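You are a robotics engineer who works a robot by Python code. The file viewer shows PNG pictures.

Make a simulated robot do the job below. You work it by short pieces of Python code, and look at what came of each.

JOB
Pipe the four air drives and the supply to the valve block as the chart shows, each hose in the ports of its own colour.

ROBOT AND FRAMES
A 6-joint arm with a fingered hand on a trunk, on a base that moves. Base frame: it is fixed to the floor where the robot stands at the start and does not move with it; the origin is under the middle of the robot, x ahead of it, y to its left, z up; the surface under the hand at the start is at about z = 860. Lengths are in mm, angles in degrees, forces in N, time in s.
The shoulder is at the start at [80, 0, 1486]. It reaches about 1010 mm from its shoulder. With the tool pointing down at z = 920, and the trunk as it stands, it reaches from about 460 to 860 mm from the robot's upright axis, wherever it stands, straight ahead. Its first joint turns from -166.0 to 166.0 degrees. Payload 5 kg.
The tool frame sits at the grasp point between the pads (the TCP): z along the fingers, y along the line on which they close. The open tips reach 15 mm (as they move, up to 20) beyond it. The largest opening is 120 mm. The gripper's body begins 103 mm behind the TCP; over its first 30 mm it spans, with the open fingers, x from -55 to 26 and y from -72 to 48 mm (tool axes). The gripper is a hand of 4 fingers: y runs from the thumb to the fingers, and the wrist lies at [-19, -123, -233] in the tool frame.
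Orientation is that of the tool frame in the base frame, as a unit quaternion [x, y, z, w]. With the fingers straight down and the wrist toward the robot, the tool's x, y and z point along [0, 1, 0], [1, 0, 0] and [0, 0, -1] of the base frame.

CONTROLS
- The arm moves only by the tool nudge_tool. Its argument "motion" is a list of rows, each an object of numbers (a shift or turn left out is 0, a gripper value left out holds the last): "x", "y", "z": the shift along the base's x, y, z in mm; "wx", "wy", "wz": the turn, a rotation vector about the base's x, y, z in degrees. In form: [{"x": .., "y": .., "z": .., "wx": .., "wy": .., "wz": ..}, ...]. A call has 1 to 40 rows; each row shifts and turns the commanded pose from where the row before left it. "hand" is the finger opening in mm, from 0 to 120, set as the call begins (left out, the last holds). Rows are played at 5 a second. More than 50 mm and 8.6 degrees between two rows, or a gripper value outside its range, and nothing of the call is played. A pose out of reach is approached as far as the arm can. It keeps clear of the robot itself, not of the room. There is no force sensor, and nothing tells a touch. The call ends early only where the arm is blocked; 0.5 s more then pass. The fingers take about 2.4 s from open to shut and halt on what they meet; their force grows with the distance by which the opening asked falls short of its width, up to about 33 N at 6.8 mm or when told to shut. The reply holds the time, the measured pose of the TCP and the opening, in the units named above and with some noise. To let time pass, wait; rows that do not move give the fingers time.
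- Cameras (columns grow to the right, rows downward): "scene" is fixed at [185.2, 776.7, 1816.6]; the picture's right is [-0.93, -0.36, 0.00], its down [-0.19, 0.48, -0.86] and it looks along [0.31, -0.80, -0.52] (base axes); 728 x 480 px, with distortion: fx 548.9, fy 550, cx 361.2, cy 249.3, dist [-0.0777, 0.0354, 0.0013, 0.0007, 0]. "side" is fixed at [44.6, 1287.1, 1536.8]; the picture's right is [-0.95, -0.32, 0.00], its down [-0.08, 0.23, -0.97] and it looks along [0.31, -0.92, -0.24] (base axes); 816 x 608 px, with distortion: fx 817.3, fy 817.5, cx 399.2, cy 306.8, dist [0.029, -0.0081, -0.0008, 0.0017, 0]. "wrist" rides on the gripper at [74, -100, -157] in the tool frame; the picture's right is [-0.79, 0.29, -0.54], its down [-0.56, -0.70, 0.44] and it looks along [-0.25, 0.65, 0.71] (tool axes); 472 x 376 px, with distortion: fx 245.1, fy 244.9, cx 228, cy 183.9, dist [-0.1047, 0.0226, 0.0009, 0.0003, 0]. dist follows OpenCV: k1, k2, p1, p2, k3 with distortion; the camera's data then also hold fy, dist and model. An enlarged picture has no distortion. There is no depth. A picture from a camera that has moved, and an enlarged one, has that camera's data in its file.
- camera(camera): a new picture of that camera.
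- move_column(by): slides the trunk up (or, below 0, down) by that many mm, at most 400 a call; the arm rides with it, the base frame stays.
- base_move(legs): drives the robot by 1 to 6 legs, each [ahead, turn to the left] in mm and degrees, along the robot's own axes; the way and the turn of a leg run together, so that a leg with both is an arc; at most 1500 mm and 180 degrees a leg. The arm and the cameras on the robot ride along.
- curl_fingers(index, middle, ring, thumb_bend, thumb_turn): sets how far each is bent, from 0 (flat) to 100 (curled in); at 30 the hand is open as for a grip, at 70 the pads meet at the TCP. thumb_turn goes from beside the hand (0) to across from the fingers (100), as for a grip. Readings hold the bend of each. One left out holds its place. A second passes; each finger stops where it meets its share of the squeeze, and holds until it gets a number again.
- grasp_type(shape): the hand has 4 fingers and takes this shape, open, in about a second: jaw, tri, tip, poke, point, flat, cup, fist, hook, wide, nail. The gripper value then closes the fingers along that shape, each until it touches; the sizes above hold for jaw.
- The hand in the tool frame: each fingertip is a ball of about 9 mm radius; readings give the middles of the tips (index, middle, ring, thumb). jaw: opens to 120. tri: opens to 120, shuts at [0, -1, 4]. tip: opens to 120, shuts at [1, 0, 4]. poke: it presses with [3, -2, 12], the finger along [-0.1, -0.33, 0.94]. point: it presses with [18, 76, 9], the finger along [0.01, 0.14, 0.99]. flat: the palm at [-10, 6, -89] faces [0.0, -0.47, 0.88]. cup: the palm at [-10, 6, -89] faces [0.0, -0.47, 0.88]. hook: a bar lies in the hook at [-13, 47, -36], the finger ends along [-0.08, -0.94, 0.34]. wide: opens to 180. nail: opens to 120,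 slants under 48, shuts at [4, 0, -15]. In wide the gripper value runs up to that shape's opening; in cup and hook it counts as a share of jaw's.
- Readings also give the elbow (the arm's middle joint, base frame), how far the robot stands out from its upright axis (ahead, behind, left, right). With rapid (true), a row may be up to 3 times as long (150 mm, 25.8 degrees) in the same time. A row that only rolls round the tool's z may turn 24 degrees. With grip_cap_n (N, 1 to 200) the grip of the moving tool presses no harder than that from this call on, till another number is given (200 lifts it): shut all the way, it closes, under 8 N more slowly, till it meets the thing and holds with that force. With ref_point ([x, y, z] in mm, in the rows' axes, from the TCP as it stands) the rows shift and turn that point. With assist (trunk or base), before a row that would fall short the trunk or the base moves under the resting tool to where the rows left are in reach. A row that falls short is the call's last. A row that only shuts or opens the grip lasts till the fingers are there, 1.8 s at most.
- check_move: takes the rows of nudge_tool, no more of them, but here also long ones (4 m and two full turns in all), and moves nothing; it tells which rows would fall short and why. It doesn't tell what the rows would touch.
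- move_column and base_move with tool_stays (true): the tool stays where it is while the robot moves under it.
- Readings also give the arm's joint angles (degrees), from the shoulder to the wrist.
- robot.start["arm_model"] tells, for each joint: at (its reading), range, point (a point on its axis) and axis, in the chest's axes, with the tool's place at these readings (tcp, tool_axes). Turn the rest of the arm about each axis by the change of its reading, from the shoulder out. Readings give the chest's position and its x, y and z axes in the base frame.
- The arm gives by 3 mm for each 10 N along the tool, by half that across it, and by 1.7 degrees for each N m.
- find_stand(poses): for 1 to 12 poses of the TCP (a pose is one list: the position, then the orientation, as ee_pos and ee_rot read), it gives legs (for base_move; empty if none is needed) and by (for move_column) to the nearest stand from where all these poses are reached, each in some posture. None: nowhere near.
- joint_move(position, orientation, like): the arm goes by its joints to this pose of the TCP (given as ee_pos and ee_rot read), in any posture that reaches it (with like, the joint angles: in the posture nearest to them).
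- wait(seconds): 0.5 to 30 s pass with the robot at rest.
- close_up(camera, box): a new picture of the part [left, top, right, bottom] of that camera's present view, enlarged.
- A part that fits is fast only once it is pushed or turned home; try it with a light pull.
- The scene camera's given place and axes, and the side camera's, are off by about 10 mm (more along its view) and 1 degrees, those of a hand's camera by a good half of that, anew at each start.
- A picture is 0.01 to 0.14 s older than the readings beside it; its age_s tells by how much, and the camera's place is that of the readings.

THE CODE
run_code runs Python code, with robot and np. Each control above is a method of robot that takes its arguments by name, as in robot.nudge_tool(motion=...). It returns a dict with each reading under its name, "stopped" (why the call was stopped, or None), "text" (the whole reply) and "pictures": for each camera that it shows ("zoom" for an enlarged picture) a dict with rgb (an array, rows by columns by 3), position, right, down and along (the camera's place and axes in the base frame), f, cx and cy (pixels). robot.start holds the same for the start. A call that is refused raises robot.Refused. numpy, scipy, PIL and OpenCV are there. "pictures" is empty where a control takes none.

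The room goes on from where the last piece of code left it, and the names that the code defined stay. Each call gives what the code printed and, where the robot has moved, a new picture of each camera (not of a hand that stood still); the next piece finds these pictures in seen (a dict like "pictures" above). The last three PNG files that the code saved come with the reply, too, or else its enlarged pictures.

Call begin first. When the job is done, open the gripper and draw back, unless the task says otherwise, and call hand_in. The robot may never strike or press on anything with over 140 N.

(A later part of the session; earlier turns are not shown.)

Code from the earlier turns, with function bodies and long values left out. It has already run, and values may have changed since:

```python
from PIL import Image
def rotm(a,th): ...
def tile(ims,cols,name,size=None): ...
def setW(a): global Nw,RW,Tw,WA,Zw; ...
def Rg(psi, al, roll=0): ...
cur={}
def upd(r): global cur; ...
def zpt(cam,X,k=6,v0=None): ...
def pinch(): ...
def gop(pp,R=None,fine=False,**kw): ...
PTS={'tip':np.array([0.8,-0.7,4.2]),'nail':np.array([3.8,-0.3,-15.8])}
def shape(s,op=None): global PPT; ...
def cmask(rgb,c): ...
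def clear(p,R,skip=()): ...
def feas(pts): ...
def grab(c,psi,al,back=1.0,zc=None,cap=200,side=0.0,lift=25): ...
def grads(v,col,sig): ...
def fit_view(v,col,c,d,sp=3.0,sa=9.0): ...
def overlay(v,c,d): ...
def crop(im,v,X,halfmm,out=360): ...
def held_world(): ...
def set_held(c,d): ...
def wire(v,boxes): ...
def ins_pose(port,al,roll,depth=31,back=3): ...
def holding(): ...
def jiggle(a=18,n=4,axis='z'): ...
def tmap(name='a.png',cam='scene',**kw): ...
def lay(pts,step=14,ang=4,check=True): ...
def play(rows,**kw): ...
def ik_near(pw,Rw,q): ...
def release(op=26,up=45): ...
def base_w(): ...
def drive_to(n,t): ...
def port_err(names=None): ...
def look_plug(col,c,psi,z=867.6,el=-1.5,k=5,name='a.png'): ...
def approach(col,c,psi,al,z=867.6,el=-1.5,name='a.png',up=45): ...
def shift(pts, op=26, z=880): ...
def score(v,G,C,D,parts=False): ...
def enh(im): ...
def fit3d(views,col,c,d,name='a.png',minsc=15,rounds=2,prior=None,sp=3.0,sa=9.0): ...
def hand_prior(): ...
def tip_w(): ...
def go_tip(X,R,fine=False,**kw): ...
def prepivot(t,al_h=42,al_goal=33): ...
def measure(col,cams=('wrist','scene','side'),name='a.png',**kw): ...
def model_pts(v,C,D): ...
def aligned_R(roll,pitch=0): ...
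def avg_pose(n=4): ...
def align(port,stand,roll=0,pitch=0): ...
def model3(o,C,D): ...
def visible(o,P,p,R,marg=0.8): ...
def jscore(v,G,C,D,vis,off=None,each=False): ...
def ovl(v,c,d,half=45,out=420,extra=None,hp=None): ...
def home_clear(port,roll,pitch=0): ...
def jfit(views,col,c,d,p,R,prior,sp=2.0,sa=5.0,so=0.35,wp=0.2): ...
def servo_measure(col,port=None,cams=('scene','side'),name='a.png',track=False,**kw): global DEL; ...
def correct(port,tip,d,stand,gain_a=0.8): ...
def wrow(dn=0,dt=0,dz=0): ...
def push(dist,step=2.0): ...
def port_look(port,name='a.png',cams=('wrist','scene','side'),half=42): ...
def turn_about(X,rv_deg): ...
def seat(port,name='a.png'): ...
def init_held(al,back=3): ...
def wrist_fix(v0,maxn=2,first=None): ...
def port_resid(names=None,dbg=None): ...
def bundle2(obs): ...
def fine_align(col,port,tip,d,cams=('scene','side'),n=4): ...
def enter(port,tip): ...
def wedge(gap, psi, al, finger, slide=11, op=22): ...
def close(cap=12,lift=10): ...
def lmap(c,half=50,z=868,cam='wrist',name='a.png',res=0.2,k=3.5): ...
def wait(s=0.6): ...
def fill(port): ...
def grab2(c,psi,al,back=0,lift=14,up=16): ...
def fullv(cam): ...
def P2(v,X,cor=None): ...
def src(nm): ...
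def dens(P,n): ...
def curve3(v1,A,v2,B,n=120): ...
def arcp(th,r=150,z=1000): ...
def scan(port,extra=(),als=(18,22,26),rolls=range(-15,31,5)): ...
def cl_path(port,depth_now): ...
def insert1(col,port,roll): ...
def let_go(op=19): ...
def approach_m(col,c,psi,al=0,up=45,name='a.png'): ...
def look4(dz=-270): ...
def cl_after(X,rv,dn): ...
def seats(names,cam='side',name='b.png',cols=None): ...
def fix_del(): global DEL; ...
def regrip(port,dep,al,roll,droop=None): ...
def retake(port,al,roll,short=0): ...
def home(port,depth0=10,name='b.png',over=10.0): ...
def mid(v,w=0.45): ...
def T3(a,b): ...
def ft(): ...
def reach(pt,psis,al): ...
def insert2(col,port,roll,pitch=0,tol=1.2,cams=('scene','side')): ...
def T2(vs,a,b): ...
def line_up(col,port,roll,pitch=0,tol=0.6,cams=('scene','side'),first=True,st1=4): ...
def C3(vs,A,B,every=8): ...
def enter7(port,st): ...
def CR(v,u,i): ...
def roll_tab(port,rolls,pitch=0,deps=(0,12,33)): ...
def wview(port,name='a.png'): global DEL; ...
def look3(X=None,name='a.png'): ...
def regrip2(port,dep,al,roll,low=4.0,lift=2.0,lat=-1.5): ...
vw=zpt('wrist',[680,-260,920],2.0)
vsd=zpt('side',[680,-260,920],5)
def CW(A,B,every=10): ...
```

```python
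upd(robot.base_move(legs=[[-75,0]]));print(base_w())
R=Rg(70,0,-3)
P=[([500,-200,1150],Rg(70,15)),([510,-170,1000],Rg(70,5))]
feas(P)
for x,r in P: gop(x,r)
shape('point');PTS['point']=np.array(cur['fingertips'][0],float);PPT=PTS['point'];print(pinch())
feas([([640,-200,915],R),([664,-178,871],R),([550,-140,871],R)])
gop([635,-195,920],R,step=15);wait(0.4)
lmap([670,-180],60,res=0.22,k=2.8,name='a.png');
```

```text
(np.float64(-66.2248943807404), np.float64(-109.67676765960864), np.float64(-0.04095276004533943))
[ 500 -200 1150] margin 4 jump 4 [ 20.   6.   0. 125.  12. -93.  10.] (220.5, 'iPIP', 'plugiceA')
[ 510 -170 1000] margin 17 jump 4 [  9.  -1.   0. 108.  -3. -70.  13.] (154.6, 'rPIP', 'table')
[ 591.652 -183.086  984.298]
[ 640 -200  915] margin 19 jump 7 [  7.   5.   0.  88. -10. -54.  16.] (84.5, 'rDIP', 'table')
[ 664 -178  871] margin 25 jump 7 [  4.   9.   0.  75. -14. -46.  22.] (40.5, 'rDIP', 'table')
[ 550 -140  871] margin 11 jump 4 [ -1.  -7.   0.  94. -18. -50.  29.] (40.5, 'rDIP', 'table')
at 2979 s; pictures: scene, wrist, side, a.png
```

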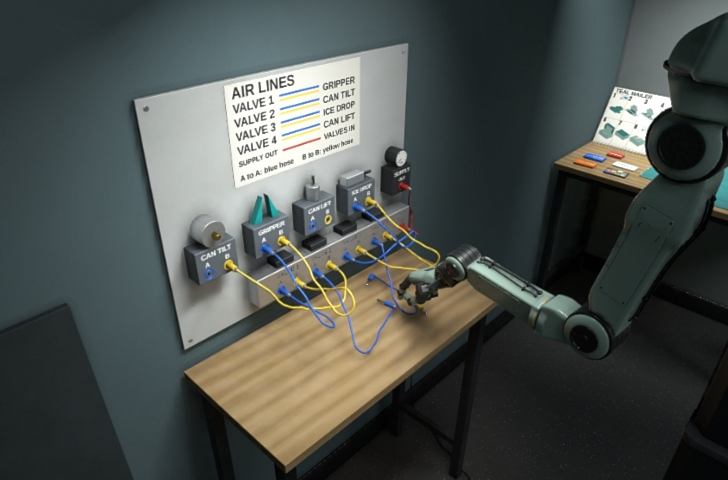

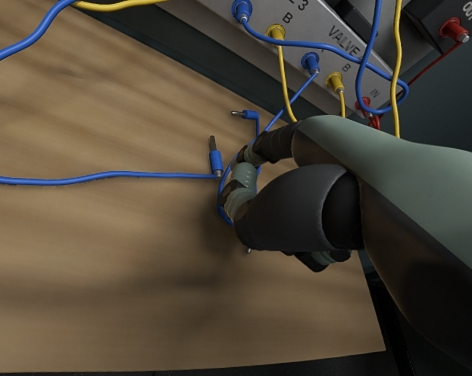

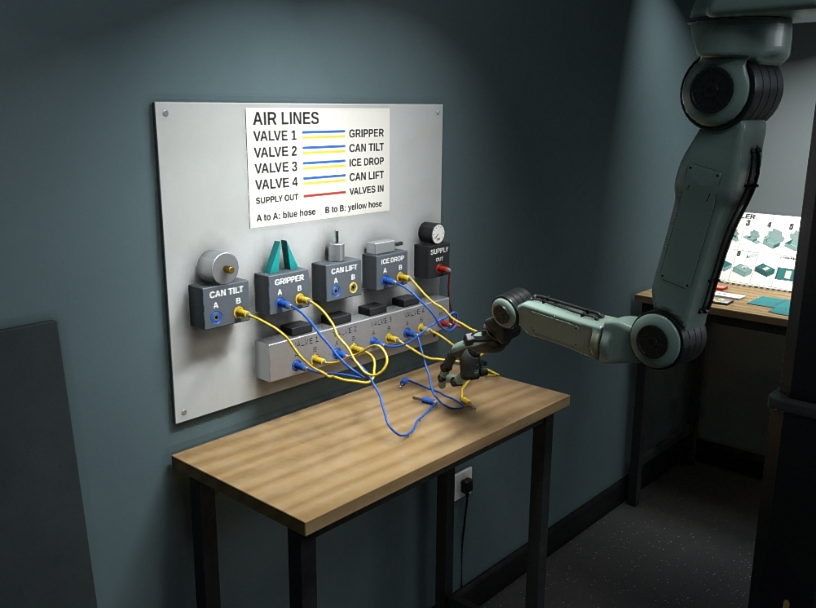

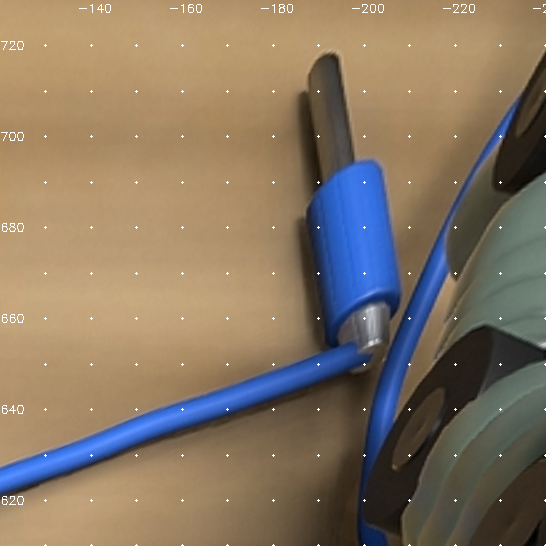

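```python
import inspect
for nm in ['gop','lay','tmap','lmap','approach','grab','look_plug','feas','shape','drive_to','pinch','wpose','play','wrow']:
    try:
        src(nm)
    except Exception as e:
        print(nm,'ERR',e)
print(pinch(), base_w())
```

```text
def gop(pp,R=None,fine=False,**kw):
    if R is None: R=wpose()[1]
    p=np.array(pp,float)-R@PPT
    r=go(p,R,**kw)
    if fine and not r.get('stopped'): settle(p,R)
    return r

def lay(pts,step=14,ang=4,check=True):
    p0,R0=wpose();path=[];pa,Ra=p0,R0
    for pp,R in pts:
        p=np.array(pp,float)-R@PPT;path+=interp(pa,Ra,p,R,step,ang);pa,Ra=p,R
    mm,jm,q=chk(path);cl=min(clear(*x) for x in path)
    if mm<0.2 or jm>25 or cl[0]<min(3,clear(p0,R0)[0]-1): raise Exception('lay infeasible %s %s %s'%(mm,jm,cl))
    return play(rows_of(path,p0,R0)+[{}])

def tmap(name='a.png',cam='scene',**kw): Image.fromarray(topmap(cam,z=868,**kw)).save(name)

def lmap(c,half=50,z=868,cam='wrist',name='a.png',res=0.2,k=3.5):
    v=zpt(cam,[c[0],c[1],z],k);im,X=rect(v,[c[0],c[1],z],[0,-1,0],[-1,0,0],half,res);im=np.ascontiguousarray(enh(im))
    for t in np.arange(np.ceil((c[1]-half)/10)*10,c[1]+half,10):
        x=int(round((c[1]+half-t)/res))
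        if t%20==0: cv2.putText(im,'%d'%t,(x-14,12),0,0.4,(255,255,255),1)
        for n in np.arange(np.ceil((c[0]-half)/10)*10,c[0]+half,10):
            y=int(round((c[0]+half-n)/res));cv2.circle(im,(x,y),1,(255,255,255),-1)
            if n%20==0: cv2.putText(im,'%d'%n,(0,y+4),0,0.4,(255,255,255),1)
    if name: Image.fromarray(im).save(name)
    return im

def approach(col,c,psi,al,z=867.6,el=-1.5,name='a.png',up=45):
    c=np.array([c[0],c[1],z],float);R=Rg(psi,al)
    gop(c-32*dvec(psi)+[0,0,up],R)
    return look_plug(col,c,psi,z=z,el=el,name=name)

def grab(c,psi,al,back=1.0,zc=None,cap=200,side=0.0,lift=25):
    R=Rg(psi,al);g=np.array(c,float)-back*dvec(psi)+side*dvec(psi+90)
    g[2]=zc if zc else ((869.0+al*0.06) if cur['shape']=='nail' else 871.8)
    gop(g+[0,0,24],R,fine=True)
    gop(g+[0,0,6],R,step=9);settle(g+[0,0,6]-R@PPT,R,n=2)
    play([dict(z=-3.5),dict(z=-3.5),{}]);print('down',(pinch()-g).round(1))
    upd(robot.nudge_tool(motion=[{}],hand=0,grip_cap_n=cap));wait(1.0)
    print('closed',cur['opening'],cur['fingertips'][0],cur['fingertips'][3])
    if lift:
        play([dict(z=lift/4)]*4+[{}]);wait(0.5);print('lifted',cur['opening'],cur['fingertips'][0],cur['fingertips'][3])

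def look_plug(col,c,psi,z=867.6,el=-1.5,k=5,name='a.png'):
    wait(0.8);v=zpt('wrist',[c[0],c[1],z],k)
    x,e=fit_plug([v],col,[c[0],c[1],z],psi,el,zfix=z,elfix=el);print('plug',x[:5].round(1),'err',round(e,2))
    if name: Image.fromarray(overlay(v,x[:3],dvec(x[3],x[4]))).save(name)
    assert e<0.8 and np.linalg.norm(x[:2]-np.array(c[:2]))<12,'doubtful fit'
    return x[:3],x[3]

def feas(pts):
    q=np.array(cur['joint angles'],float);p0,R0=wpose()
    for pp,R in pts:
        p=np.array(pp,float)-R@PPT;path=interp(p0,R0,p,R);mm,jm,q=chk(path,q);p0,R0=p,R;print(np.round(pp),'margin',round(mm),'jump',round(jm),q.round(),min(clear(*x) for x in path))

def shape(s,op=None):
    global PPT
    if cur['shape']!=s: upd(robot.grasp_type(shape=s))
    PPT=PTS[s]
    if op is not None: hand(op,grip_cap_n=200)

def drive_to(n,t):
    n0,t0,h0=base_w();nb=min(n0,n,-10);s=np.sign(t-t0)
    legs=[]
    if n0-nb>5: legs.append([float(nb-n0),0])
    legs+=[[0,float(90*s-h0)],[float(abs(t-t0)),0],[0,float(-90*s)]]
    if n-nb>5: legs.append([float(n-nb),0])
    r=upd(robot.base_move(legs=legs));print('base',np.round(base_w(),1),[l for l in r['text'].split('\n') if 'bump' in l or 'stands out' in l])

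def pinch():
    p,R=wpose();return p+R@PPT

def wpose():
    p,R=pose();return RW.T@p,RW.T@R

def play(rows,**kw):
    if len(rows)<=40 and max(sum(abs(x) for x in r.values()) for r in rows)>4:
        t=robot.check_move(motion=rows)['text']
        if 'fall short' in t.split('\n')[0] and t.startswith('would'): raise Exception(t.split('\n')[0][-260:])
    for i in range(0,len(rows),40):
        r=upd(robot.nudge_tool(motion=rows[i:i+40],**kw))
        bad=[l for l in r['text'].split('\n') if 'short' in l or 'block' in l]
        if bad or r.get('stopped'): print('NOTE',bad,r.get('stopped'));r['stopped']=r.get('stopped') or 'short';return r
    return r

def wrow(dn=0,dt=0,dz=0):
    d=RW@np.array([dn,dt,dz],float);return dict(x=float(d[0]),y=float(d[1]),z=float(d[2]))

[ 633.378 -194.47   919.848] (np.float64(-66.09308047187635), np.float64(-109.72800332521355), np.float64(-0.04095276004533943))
at 2979 s; pictures: none, as the robot has not moved
```

```python
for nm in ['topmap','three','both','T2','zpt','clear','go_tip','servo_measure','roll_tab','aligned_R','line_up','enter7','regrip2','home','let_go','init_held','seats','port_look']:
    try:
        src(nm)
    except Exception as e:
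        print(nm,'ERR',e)
tmap('a.png',c=(660,-120),half=(380,230),res=0.6)
r=robot.camera(camera='scene');Image.fromarray(r['pictures']['scene']['rgb']).resize((1456,960)).save('b.png')
r=robot.camera(camera='wrist');Image.fromarray(r['pictures']['wrist']['rgb']).resize((944,752)).save('c.png')
```

```text
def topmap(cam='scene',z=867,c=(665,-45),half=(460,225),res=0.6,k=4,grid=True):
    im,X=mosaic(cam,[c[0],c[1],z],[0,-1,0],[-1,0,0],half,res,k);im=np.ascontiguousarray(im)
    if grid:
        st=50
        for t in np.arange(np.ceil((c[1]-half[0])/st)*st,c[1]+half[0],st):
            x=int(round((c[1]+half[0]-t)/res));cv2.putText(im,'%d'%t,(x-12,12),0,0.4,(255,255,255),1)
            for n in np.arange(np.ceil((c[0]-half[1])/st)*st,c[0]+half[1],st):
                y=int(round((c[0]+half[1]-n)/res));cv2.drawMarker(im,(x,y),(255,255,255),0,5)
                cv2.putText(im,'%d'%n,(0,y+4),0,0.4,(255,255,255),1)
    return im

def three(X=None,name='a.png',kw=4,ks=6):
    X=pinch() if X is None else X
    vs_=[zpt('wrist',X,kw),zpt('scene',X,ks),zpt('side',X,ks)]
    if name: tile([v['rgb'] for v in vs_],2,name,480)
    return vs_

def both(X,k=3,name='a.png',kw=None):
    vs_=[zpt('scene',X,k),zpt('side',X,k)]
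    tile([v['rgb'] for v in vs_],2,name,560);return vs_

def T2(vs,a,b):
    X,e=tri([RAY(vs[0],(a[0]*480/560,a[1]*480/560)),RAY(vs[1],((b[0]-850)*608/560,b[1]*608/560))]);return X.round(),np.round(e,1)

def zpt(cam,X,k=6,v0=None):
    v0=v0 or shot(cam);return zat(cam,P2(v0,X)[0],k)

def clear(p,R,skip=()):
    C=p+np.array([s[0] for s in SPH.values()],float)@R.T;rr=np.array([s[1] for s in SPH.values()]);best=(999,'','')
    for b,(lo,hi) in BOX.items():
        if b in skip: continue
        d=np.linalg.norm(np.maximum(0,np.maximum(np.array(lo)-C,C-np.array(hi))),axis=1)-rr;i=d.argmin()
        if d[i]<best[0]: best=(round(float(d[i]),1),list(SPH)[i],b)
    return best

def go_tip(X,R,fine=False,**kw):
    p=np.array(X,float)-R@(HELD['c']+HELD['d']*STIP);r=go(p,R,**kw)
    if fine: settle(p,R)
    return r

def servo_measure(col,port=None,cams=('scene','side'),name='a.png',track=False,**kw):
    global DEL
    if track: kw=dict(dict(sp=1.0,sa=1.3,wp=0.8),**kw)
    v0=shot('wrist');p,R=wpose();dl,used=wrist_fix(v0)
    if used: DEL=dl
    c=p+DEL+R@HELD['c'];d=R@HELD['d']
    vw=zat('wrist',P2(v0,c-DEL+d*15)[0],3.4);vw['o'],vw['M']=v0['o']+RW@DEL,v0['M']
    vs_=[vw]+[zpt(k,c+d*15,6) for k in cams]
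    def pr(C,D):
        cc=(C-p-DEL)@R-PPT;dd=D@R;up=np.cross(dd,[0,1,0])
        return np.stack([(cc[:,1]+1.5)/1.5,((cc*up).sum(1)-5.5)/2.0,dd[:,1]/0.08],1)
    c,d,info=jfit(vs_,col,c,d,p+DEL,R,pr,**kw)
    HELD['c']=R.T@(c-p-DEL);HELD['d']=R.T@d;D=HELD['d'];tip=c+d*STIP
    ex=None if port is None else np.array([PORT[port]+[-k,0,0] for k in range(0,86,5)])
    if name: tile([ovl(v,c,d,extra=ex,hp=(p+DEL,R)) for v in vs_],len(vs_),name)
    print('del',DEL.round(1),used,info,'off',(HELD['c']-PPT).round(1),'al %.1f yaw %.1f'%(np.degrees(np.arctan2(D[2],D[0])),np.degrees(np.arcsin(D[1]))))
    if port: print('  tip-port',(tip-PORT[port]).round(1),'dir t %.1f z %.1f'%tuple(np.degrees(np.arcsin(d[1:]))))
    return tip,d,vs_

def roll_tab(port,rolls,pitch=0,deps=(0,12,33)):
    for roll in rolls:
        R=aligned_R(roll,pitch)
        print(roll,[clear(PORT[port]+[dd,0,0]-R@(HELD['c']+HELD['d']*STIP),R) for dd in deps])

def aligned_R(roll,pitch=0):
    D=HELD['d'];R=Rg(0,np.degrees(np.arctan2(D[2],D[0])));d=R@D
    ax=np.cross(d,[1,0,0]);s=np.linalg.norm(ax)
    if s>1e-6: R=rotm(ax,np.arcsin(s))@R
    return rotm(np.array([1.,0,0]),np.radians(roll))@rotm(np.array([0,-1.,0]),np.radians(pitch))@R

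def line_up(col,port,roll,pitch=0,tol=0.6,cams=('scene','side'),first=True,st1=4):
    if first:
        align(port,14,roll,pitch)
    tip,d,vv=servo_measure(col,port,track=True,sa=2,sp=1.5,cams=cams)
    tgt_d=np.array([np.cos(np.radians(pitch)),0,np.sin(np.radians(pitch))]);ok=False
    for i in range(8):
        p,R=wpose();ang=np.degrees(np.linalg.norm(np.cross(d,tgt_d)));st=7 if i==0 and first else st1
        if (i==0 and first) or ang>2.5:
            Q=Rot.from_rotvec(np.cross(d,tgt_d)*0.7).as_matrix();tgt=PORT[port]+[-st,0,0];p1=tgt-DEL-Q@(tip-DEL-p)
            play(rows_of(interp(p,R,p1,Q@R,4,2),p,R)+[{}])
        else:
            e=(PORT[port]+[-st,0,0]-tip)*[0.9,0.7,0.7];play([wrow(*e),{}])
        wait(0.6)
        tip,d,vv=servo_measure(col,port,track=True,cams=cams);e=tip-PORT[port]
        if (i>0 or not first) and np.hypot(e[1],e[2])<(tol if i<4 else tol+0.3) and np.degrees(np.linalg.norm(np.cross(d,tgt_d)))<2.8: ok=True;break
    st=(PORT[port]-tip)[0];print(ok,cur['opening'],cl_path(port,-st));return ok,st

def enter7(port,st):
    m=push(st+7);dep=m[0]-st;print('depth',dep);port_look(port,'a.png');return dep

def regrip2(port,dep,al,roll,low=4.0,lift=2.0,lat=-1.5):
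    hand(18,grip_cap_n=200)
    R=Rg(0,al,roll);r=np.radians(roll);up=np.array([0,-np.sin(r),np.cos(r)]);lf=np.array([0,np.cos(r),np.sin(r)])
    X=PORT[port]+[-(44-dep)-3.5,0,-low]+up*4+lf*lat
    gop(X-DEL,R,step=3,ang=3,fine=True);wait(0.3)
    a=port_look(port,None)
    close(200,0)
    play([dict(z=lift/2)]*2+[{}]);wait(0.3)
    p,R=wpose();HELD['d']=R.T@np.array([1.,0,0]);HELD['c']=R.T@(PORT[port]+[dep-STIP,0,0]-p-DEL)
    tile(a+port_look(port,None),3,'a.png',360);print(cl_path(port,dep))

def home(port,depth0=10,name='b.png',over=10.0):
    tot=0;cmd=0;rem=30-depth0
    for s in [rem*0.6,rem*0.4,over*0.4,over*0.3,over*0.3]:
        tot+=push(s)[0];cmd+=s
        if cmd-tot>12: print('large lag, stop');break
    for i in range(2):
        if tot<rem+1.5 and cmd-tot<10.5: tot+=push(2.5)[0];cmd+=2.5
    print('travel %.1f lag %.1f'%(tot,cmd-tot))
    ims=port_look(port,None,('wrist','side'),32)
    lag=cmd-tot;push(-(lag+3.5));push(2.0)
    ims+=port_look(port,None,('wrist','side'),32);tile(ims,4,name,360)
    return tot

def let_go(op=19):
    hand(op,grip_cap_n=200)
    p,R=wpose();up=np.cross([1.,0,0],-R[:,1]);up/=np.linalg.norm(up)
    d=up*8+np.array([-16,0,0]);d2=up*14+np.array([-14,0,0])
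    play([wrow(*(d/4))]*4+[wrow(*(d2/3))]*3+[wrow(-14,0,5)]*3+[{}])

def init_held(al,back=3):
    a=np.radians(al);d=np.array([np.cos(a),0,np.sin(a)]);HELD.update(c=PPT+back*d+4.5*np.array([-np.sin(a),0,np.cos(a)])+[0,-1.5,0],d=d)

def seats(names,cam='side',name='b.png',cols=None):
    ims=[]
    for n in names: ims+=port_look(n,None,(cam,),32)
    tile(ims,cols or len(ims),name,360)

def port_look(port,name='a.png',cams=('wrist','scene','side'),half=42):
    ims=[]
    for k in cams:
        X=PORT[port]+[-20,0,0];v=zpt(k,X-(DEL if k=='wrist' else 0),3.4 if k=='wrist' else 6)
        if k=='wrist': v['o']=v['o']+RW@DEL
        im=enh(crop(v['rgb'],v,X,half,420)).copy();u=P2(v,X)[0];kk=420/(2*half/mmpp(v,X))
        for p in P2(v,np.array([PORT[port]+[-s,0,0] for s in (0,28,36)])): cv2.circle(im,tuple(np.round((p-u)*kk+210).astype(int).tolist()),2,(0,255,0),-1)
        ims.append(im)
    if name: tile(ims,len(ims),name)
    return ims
at 2979 s; pictures: a.png, b.png, c.png
```

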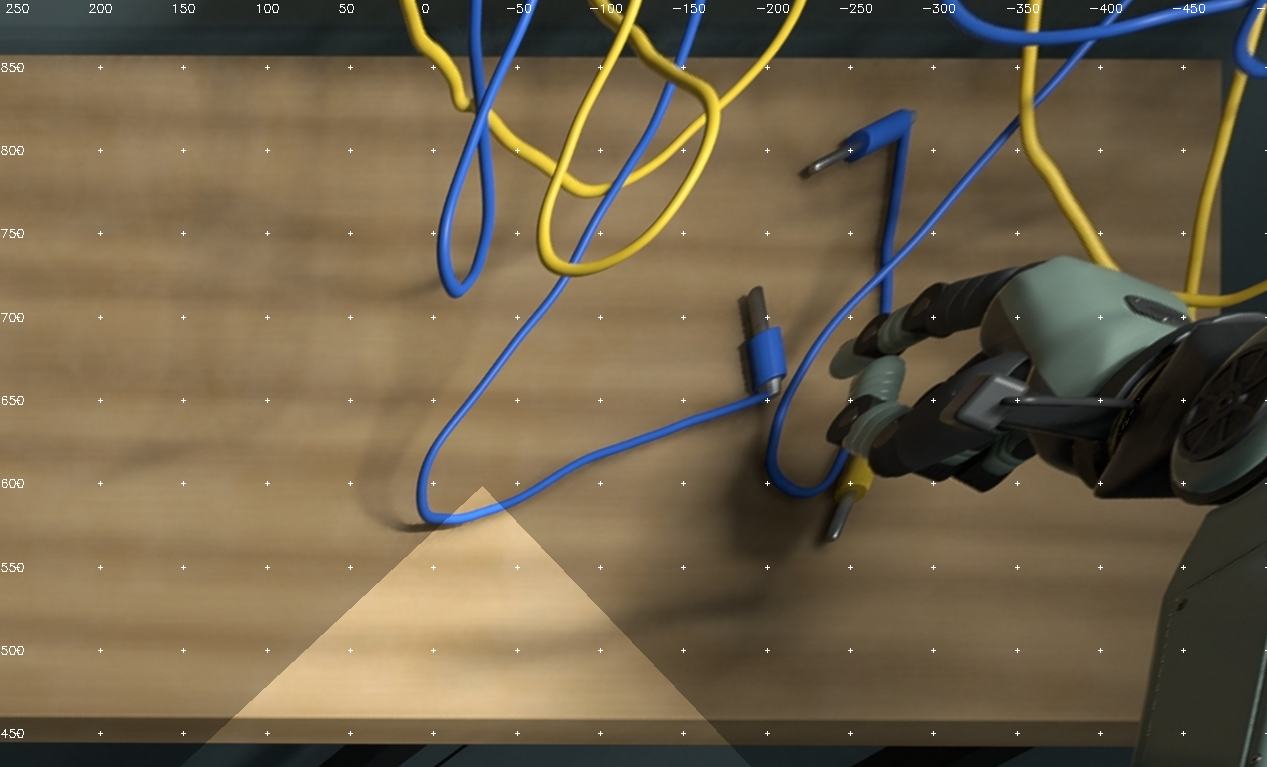

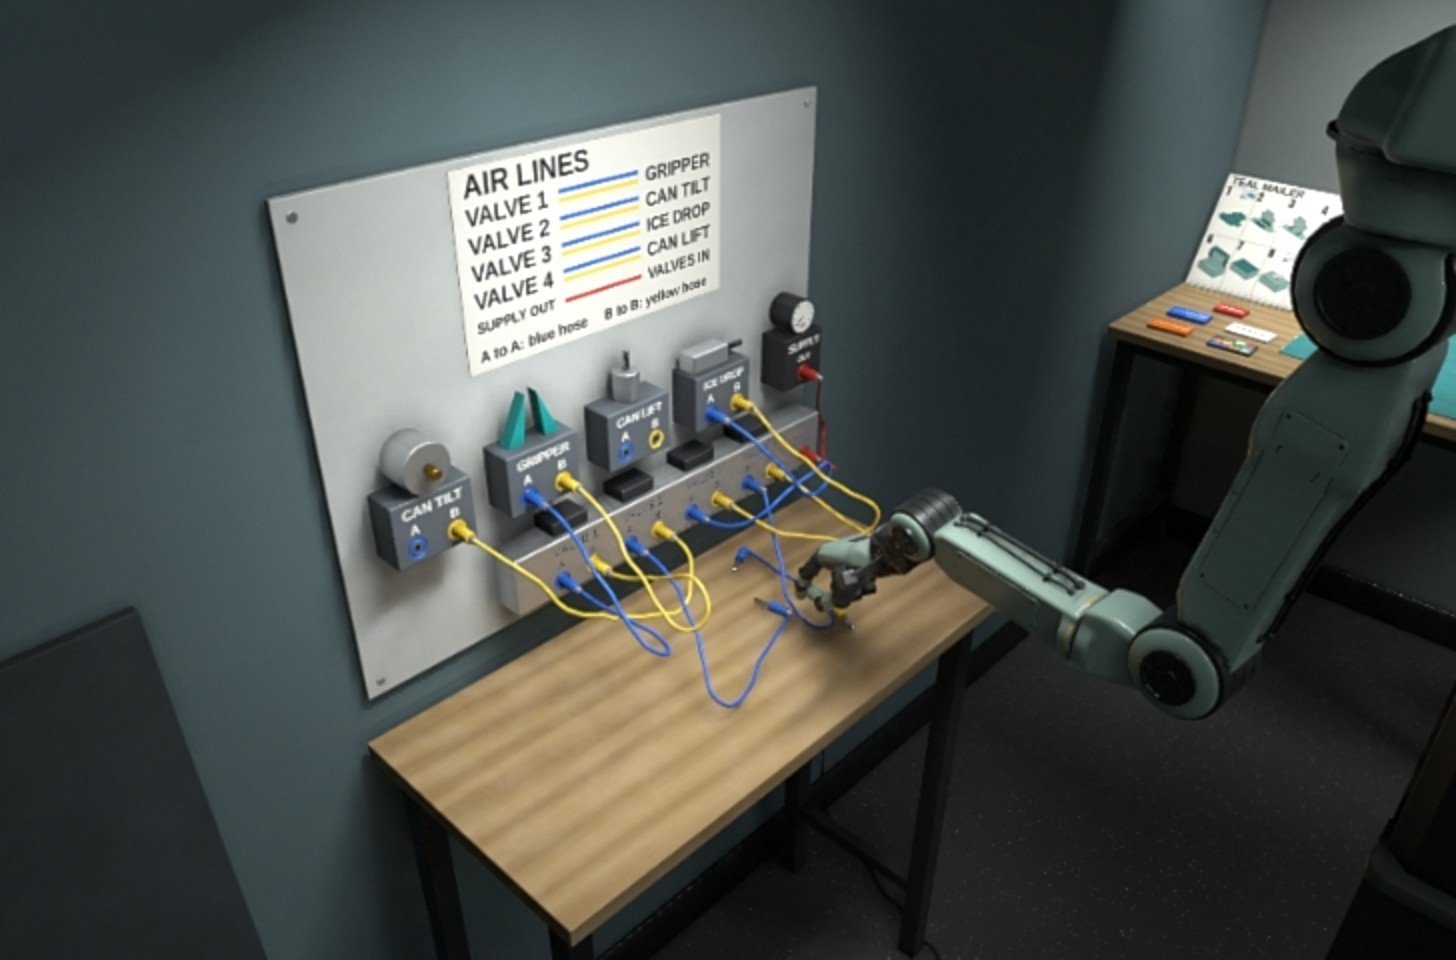

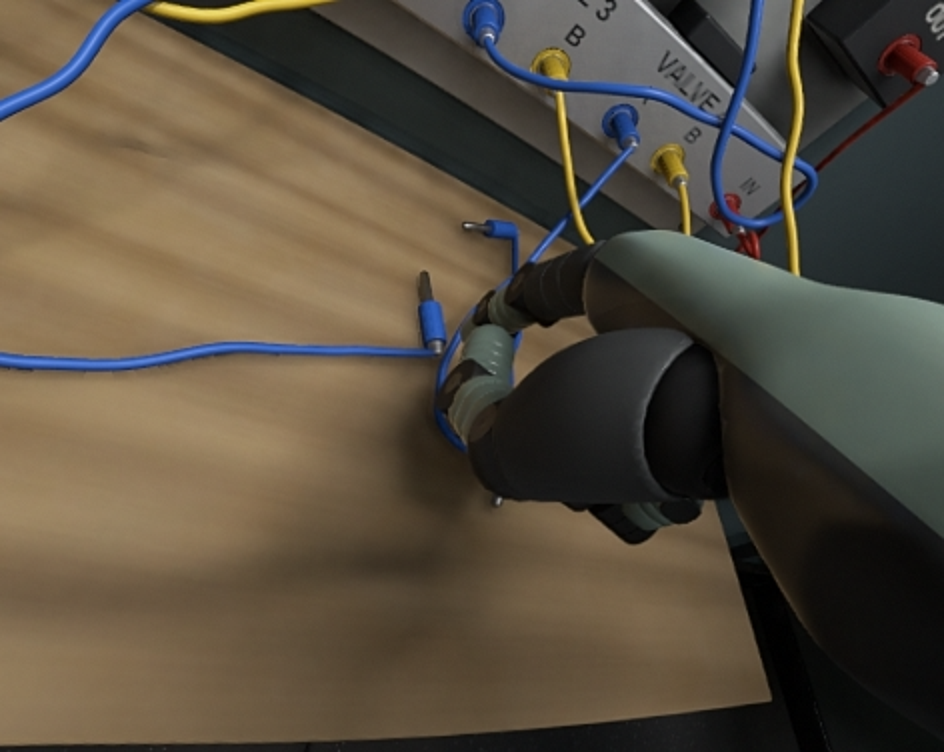

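```python
R=Rg(70,0,-3)
feas([([660,-176,900],R),([660,-176,870.3],R),([550,-140,870.3],R)])
gop([660,-176,900],R,fine=True)
gop([660,-176,870.3],R,step=6,fine=True)
print(pinch())
lay([([610,-162,870.3],R)],step=5)
wait(0.5)
v=zpt('wrist',pinch(),2);Image.fromarray(v['rgb']).save('b.png')
tmap('a.png',c=(620,-150),half=(220,160),res=0.45)
```

```text
[ 660 -176  900] margin 24 jump 4 [  4.   8.   0.  82. -13. -52.  21.] (69.5, 'rDIP', 'table')
[ 660. -176.  870.] margin 27 jump 6 [  4.   9.   0.  76. -14. -47.  23.] (39.8, 'rDIP', 'table')
[ 550. -140.  870.] margin 11 jump 5 [ -2.  -7.   0.  94. -18. -50.  29.] (39.8, 'rDIP', 'table')
[ 657.954 -176.945  870.46 ]
at 2988 s; pictures: scene, wrist, side, b.png, a.png
```

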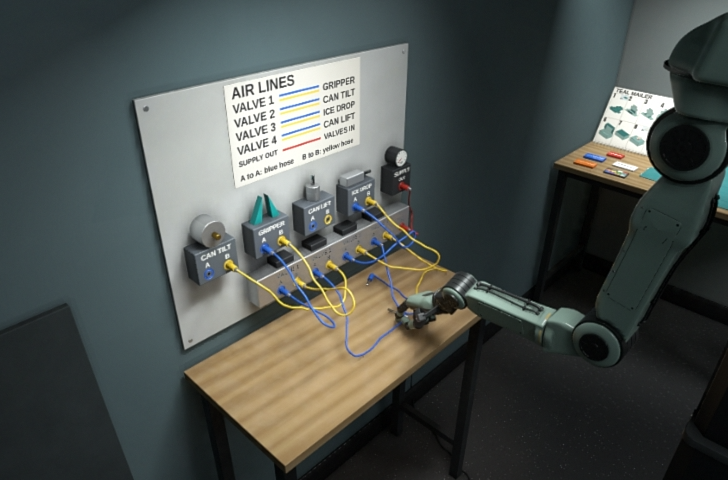

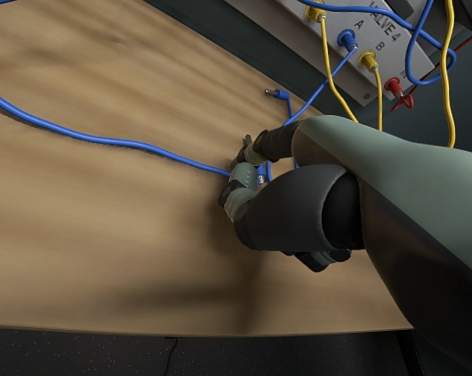

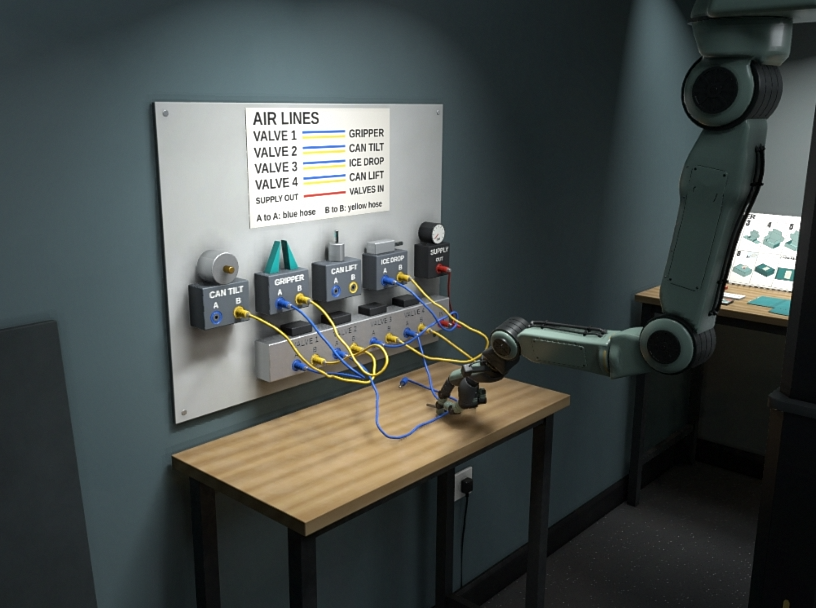

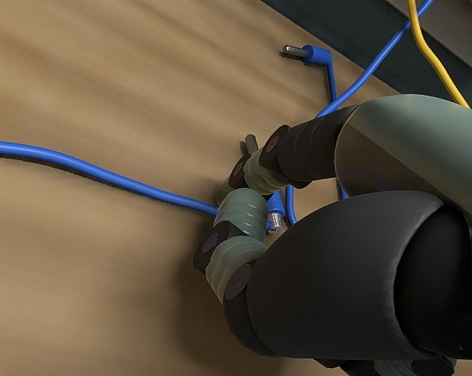

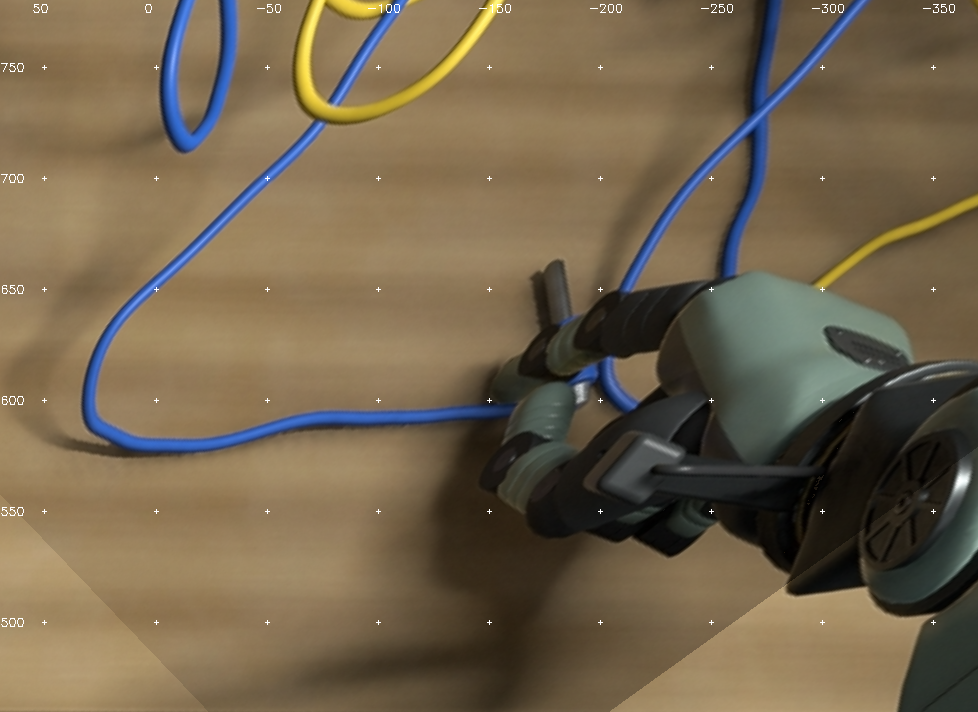

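```python
lay([([548,-135,870.3],R)],step=5)
wait(0.3)
lay([([554,-128,872],R),([556,-125,925],R)],step=6)
gop([560,-190,950],R)
wait(0.5)
v=zpt('wrist',[570,-160,868],2);Image.fromarray(v['rgb']).save('b.png')
tmap('a.png',c=(620,-100),half=(240,160),res=0.45)
```

```text
at 2997 s; pictures: scene, wrist, side, b.png, a.png
```

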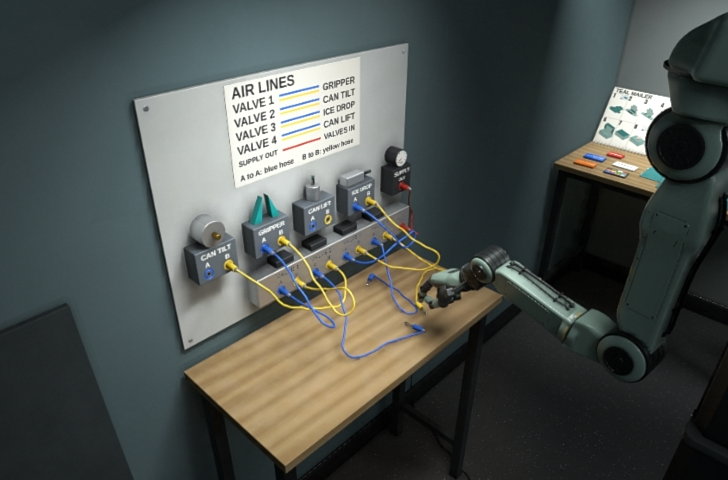

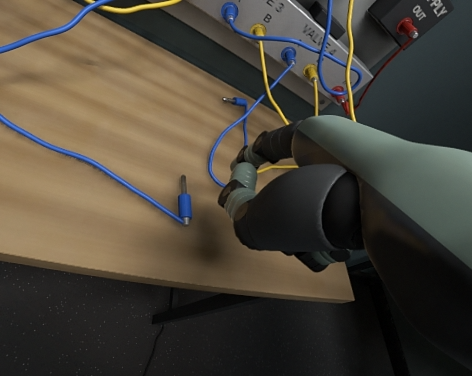

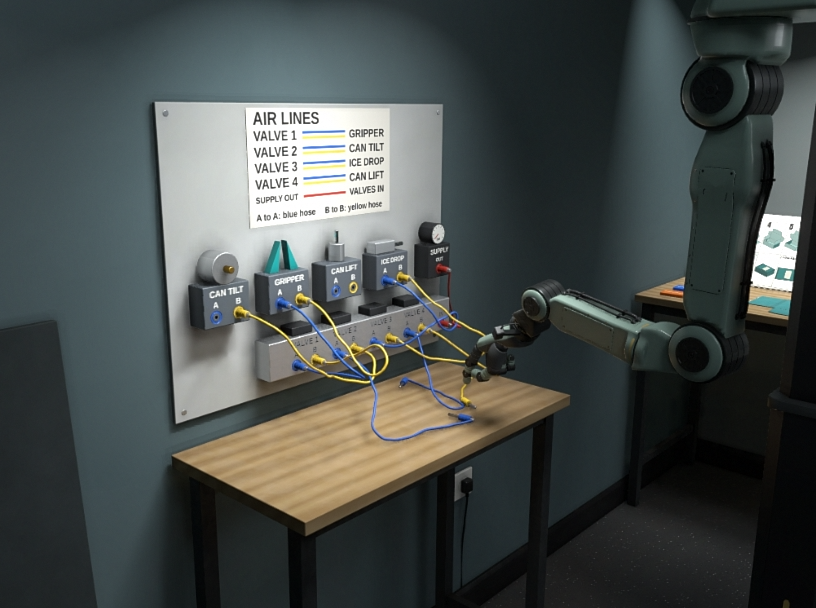

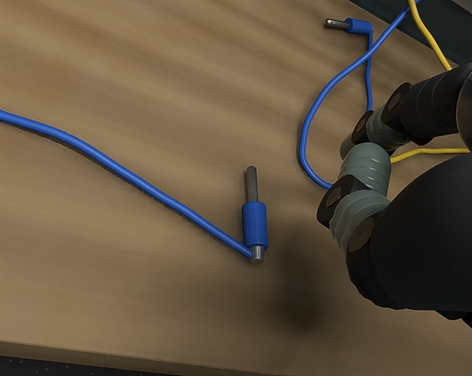

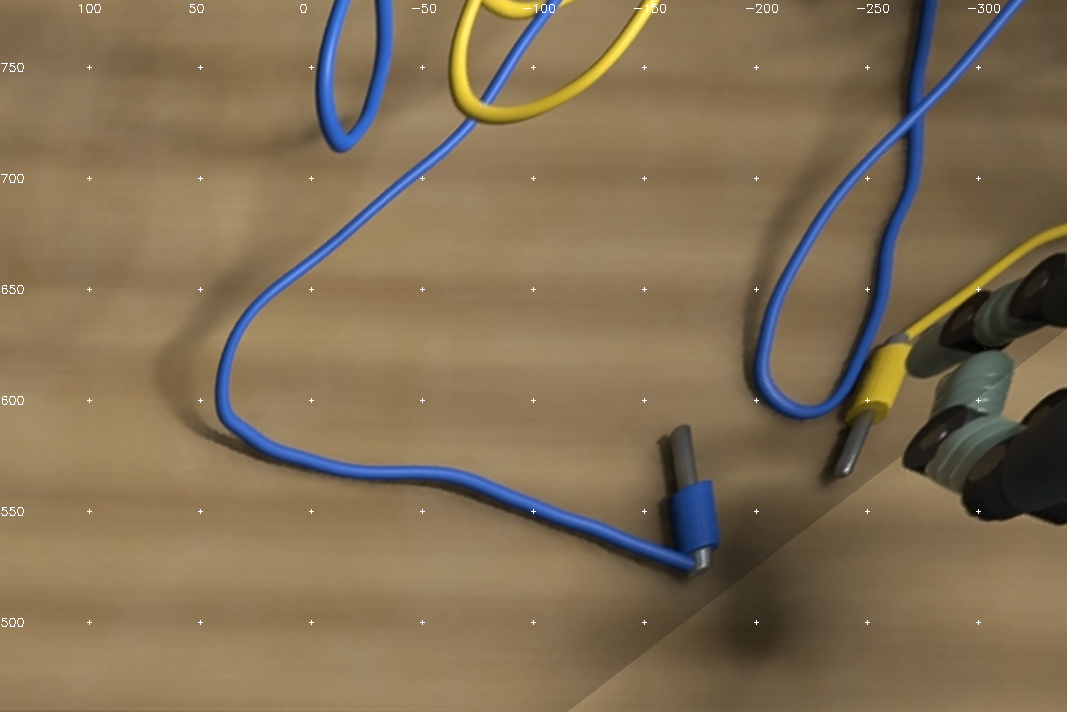

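```python
H=np.array([524,-175.])
def arc(H,a,r=52,z=870.3): return [H[0]+r*np.cos(np.radians(a)),H[1]+r*np.sin(np.radians(a)),z]
gop(arc(H,32,z=900),R,fine=True)
gop(arc(H,32),R,step=6,fine=True)
lay([(arc(H,a),R) for a in (20,10,0,-8)],step=4)
lay([(arc(H,0,z=873),R),(arc(H,4,z=925),R)],step=6)
gop([560,-200,950],R)
wait(0.5)
lmap([548,-180],half=70,name='b.png',res=0.25,k=2.5)
tmap('a.png',c=(620,-100),half=(240,160),res=0.45)
```

```text
at 3009 s; pictures: scene, wrist, side, b.png, a.png
```

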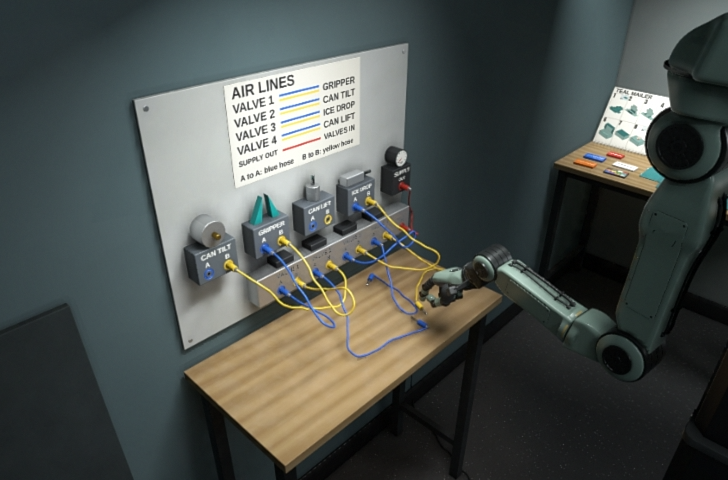

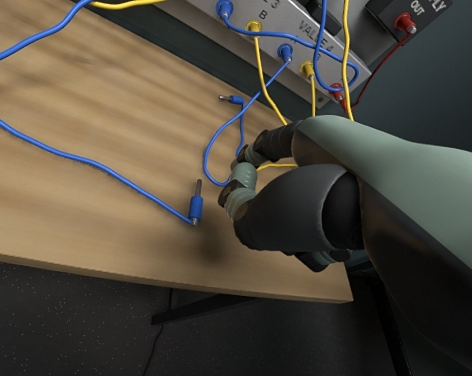

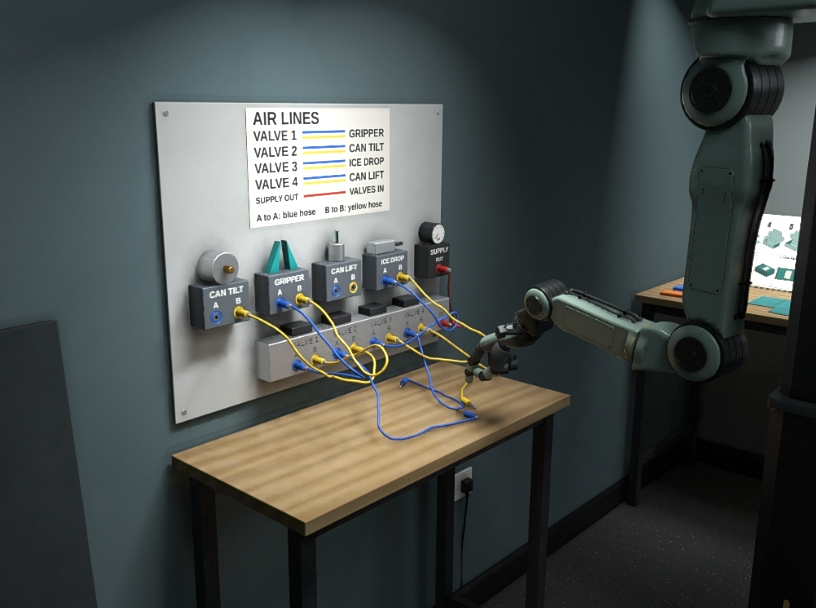

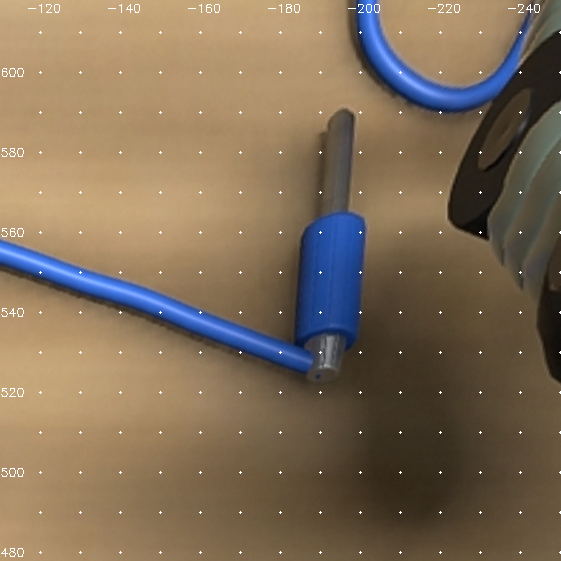

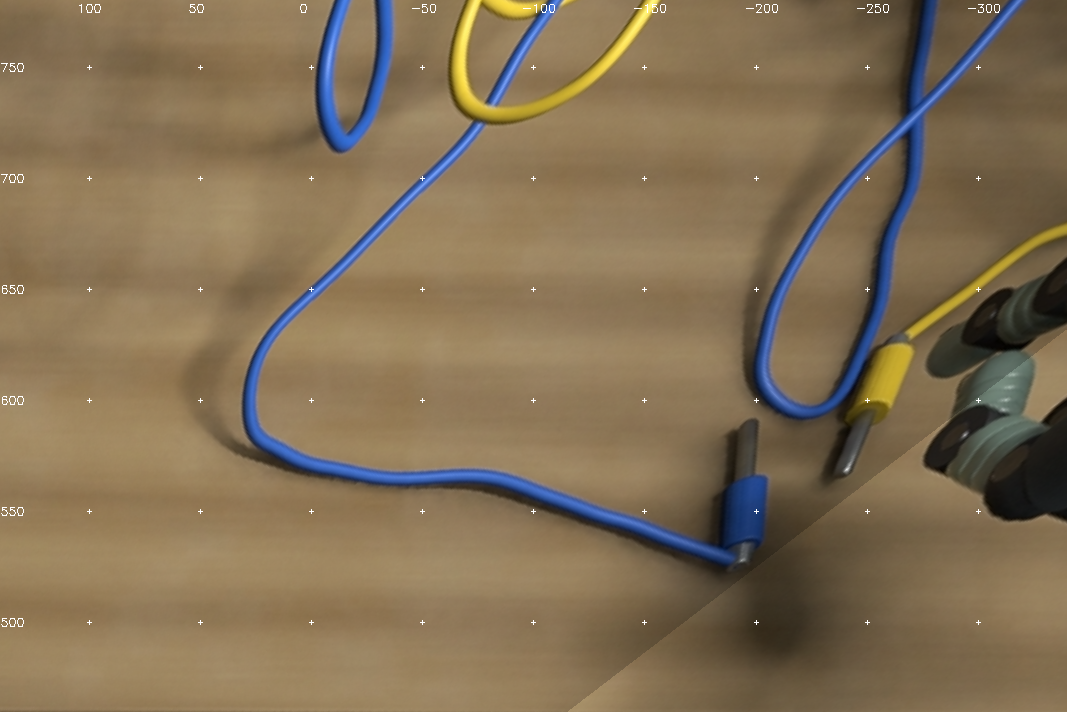

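```python
gop([540,-190,980],Rg(60,0,0))
shape('nail',26)
def hypo(n,t,dz,pts,hd=0):
    sv=(cur['chest position'],cur['chest axes'])
    b=RW@np.array([n,t,0.]);z=sv[0][2]+dz
    C=RW@rotm(np.array([0,0,1.]),np.radians(hd))
    cur['chest position']=[b[0],b[1],z];cur['chest axes']=C.T.tolist()
    out=[]
    try:
        q=np.array(cur['joint angles'],float)
        for pp,R in pts:
            qq,m=ik_near(np.array(pp,float)-R@PPT,R,q)
            if qq is None: out.append(None)
            else: out.append((round(m),qq.round().astype(int).tolist()));q=qq
    finally:
        cur['chest position'],cur['chest axes']=sv
    print((n,t,dz),out)
pts=[([545,-192,870],Rg(-4,22)),([520,100,900],Rg(10,24)),([720,300,1136],Rg(15,26)),([765,280,1140],Rg(0,24)),([800,280,1138],Rg(0,30))]
for n,t in [(-66,-110),(-10,-110),(-10,0),(-10,80),(-10,150),(40,80),(40,150),(40,200)]:
    for dz in (0,-80):
        hypo(n,t,dz,pts)
```

```text
opening 26.0 [3.8, 21.8, -14.2] [2.6, -22.5, -16.3]
(-66, -110, 0) [(29, [-6, 11, 0, 68, -43, -71, 119]), (31, [-40, 18, 0, 63, -43, -84, 134]), None, None, None]
(-66, -110, -80) [(26, [-6, 8, 0, 85, -41, -82, 109]), (20, [-40, 16, 0, 80, -43, -95, 124]), None, None, None]
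(-10, -110, 0) [(20, [-7, 2, 0, 79, -43, -73, 118]), (26, [-44, 11, 0, 73, -43, -89, 135]), (18, [-45, 62, 0, 20, -44, -84, 134]), None, None]
(-10, -110, -80) [(18, [-7, 0, 0, 95, -41, -84, 109]), (16, [-44, 9, 0, 88, -44, -99, 126]), (18, [-45, 59, 0, 41, -44, -97, 122]), None, None]
(-10, 0, 0) [(20, [9, 2, 0, 79, -40, -62, 105]), (19, [-32, 1, 0, 85, -43, -83, 125]), (21, [-37, 41, 0, 62, -44, -94, 114]), (22, [-34, 61, 0, 24, -43, -91, 134]), None]
(-10, 0, -80) [(19, [9, 1, 0, 94, -37, -73, 96]), (18, [-32, 0, 0, 100, -43, -93, 115]), (13, [-37, 44, 0, 70, -45, -102, 106]), (13, [-34, 59, 0, 42, -44, -102, 123]), (22, [-34, 64, 0, 30, -46, -93, 131])]
(-10, 80, 0) [(24, [21, 6, 0, 75, -37, -55, 96]), (13, [-21, -5, 0, 91, -42, -75, 116]), (20, [-31, 34, 0, 76, -43, -95, 106]), (18, [-29, 48, 0, 52, -44, -97, 121]), (26, [-28, 51, 0, 42, -46, -89, 128])]
(-10, 80, -80) [(22, [21, 4, 0, 91, -32, -66, 87]), (13, [-21, -5, 0, 105, -41, -85, 107]), (12, [-31, 38, 0, 83, -44, -103, 98]), (10, [-29, 50, 0, 61, -45, -105, 112]), (18, [-28, 52, 0, 54, -46, -97, 119])]
(-10, 150, 0) [(28, [29, 10, 0, 69, -34, -49, 88]), (11, [-9, -7, 0, 93, -40, -68, 107]), (21, [-25, 29, 0, 84, -41, -94, 99]), (18, [-23, 42, 0, 63, -43, -97, 113]), (26, [-23, 44, 0, 56, -45, -89, 119])]
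(-10, 150, -80) [(26, [29, 8, 0, 86, -28, -61, 79]), (10, [-9, -8, 0, 107, -38, -78, 98]), (13, [-25, 34, 0, 91, -42, -102, 91]), (10, [-23, 45, 0, 71, -45, -105, 105]), (18, [-23, 46, 0, 65, -46, -97, 111])]
(40, 80, 0) [(17, [23, -1, 0, 83, -35, -54, 92]), (7, [-24, -11, 0, 97, -43, -77, 119]), (15, [-34, 28, 0, 86, -44, -100, 104]), (11, [-31, 39, 0, 67, -45, -104, 117]), (19, [-30, 41, 0, 61, -47, -96, 123])]
(40, 80, -80) [(15, [23, -3, 0, 98, -31, -66, 84]), (6, [-24, -12, 0, 111, -42, -87, 110]), (7, [-34, 32, 0, 93, -46, -108, 96]), (4, [-31, 43, 0, 74, -47, -111, 109]), (11, [-30, 44, 0, 69, -48, -104, 114])]
(40, 150, 0) [(22, [33, 4, 0, 77, -31, -49, 83]), (4, [-11, -14, 0, 99, -41, -68, 109]), (17, [-28, 23, 0, 94, -42, -98, 98]), (12, [-25, 34, 0, 77, -45, -103, 110]), (20, [-25, 36, 0, 71, -46, -95, 115])]
(40, 150, -80) [(20, [33, 2, 0, 93, -26, -61, 75]), (3, [-11, -15, 0, 114, -38, -78, 100]), (8, [-28, 28, 0, 101, -44, -107, 90]), (4, [-25, 38, 0, 83, -47, -111, 102]), (12, [-25, 39, 0, 79, -47, -103, 107])]
(40, 200, 0) [(26, [38, 8, 0, 72, -28, -45, 77]), (3, [0, -15, 0, 100, -38, -61, 100]), (19, [-22, 20, 0, 99, -40, -96, 93]), (13, [-21, 31, 0, 82, -44, -102, 105]), (21, [-20, 33, 0, 76, -45, -94, 111])]
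(40, 200, -80) [(24, [38, 6, 0, 88, -23, -58, 69]), (3, [0, -15, 0, 114, -34, -72, 91]), (10, [-22, 26, 0, 105, -42, -105, 85]), (6, [-21, 36, 0, 88, -46, -109, 97]), (13, [-20, 37, 0, 84, -46, -102, 103])]
at 3014 s; pictures: scene, wrist, side
```

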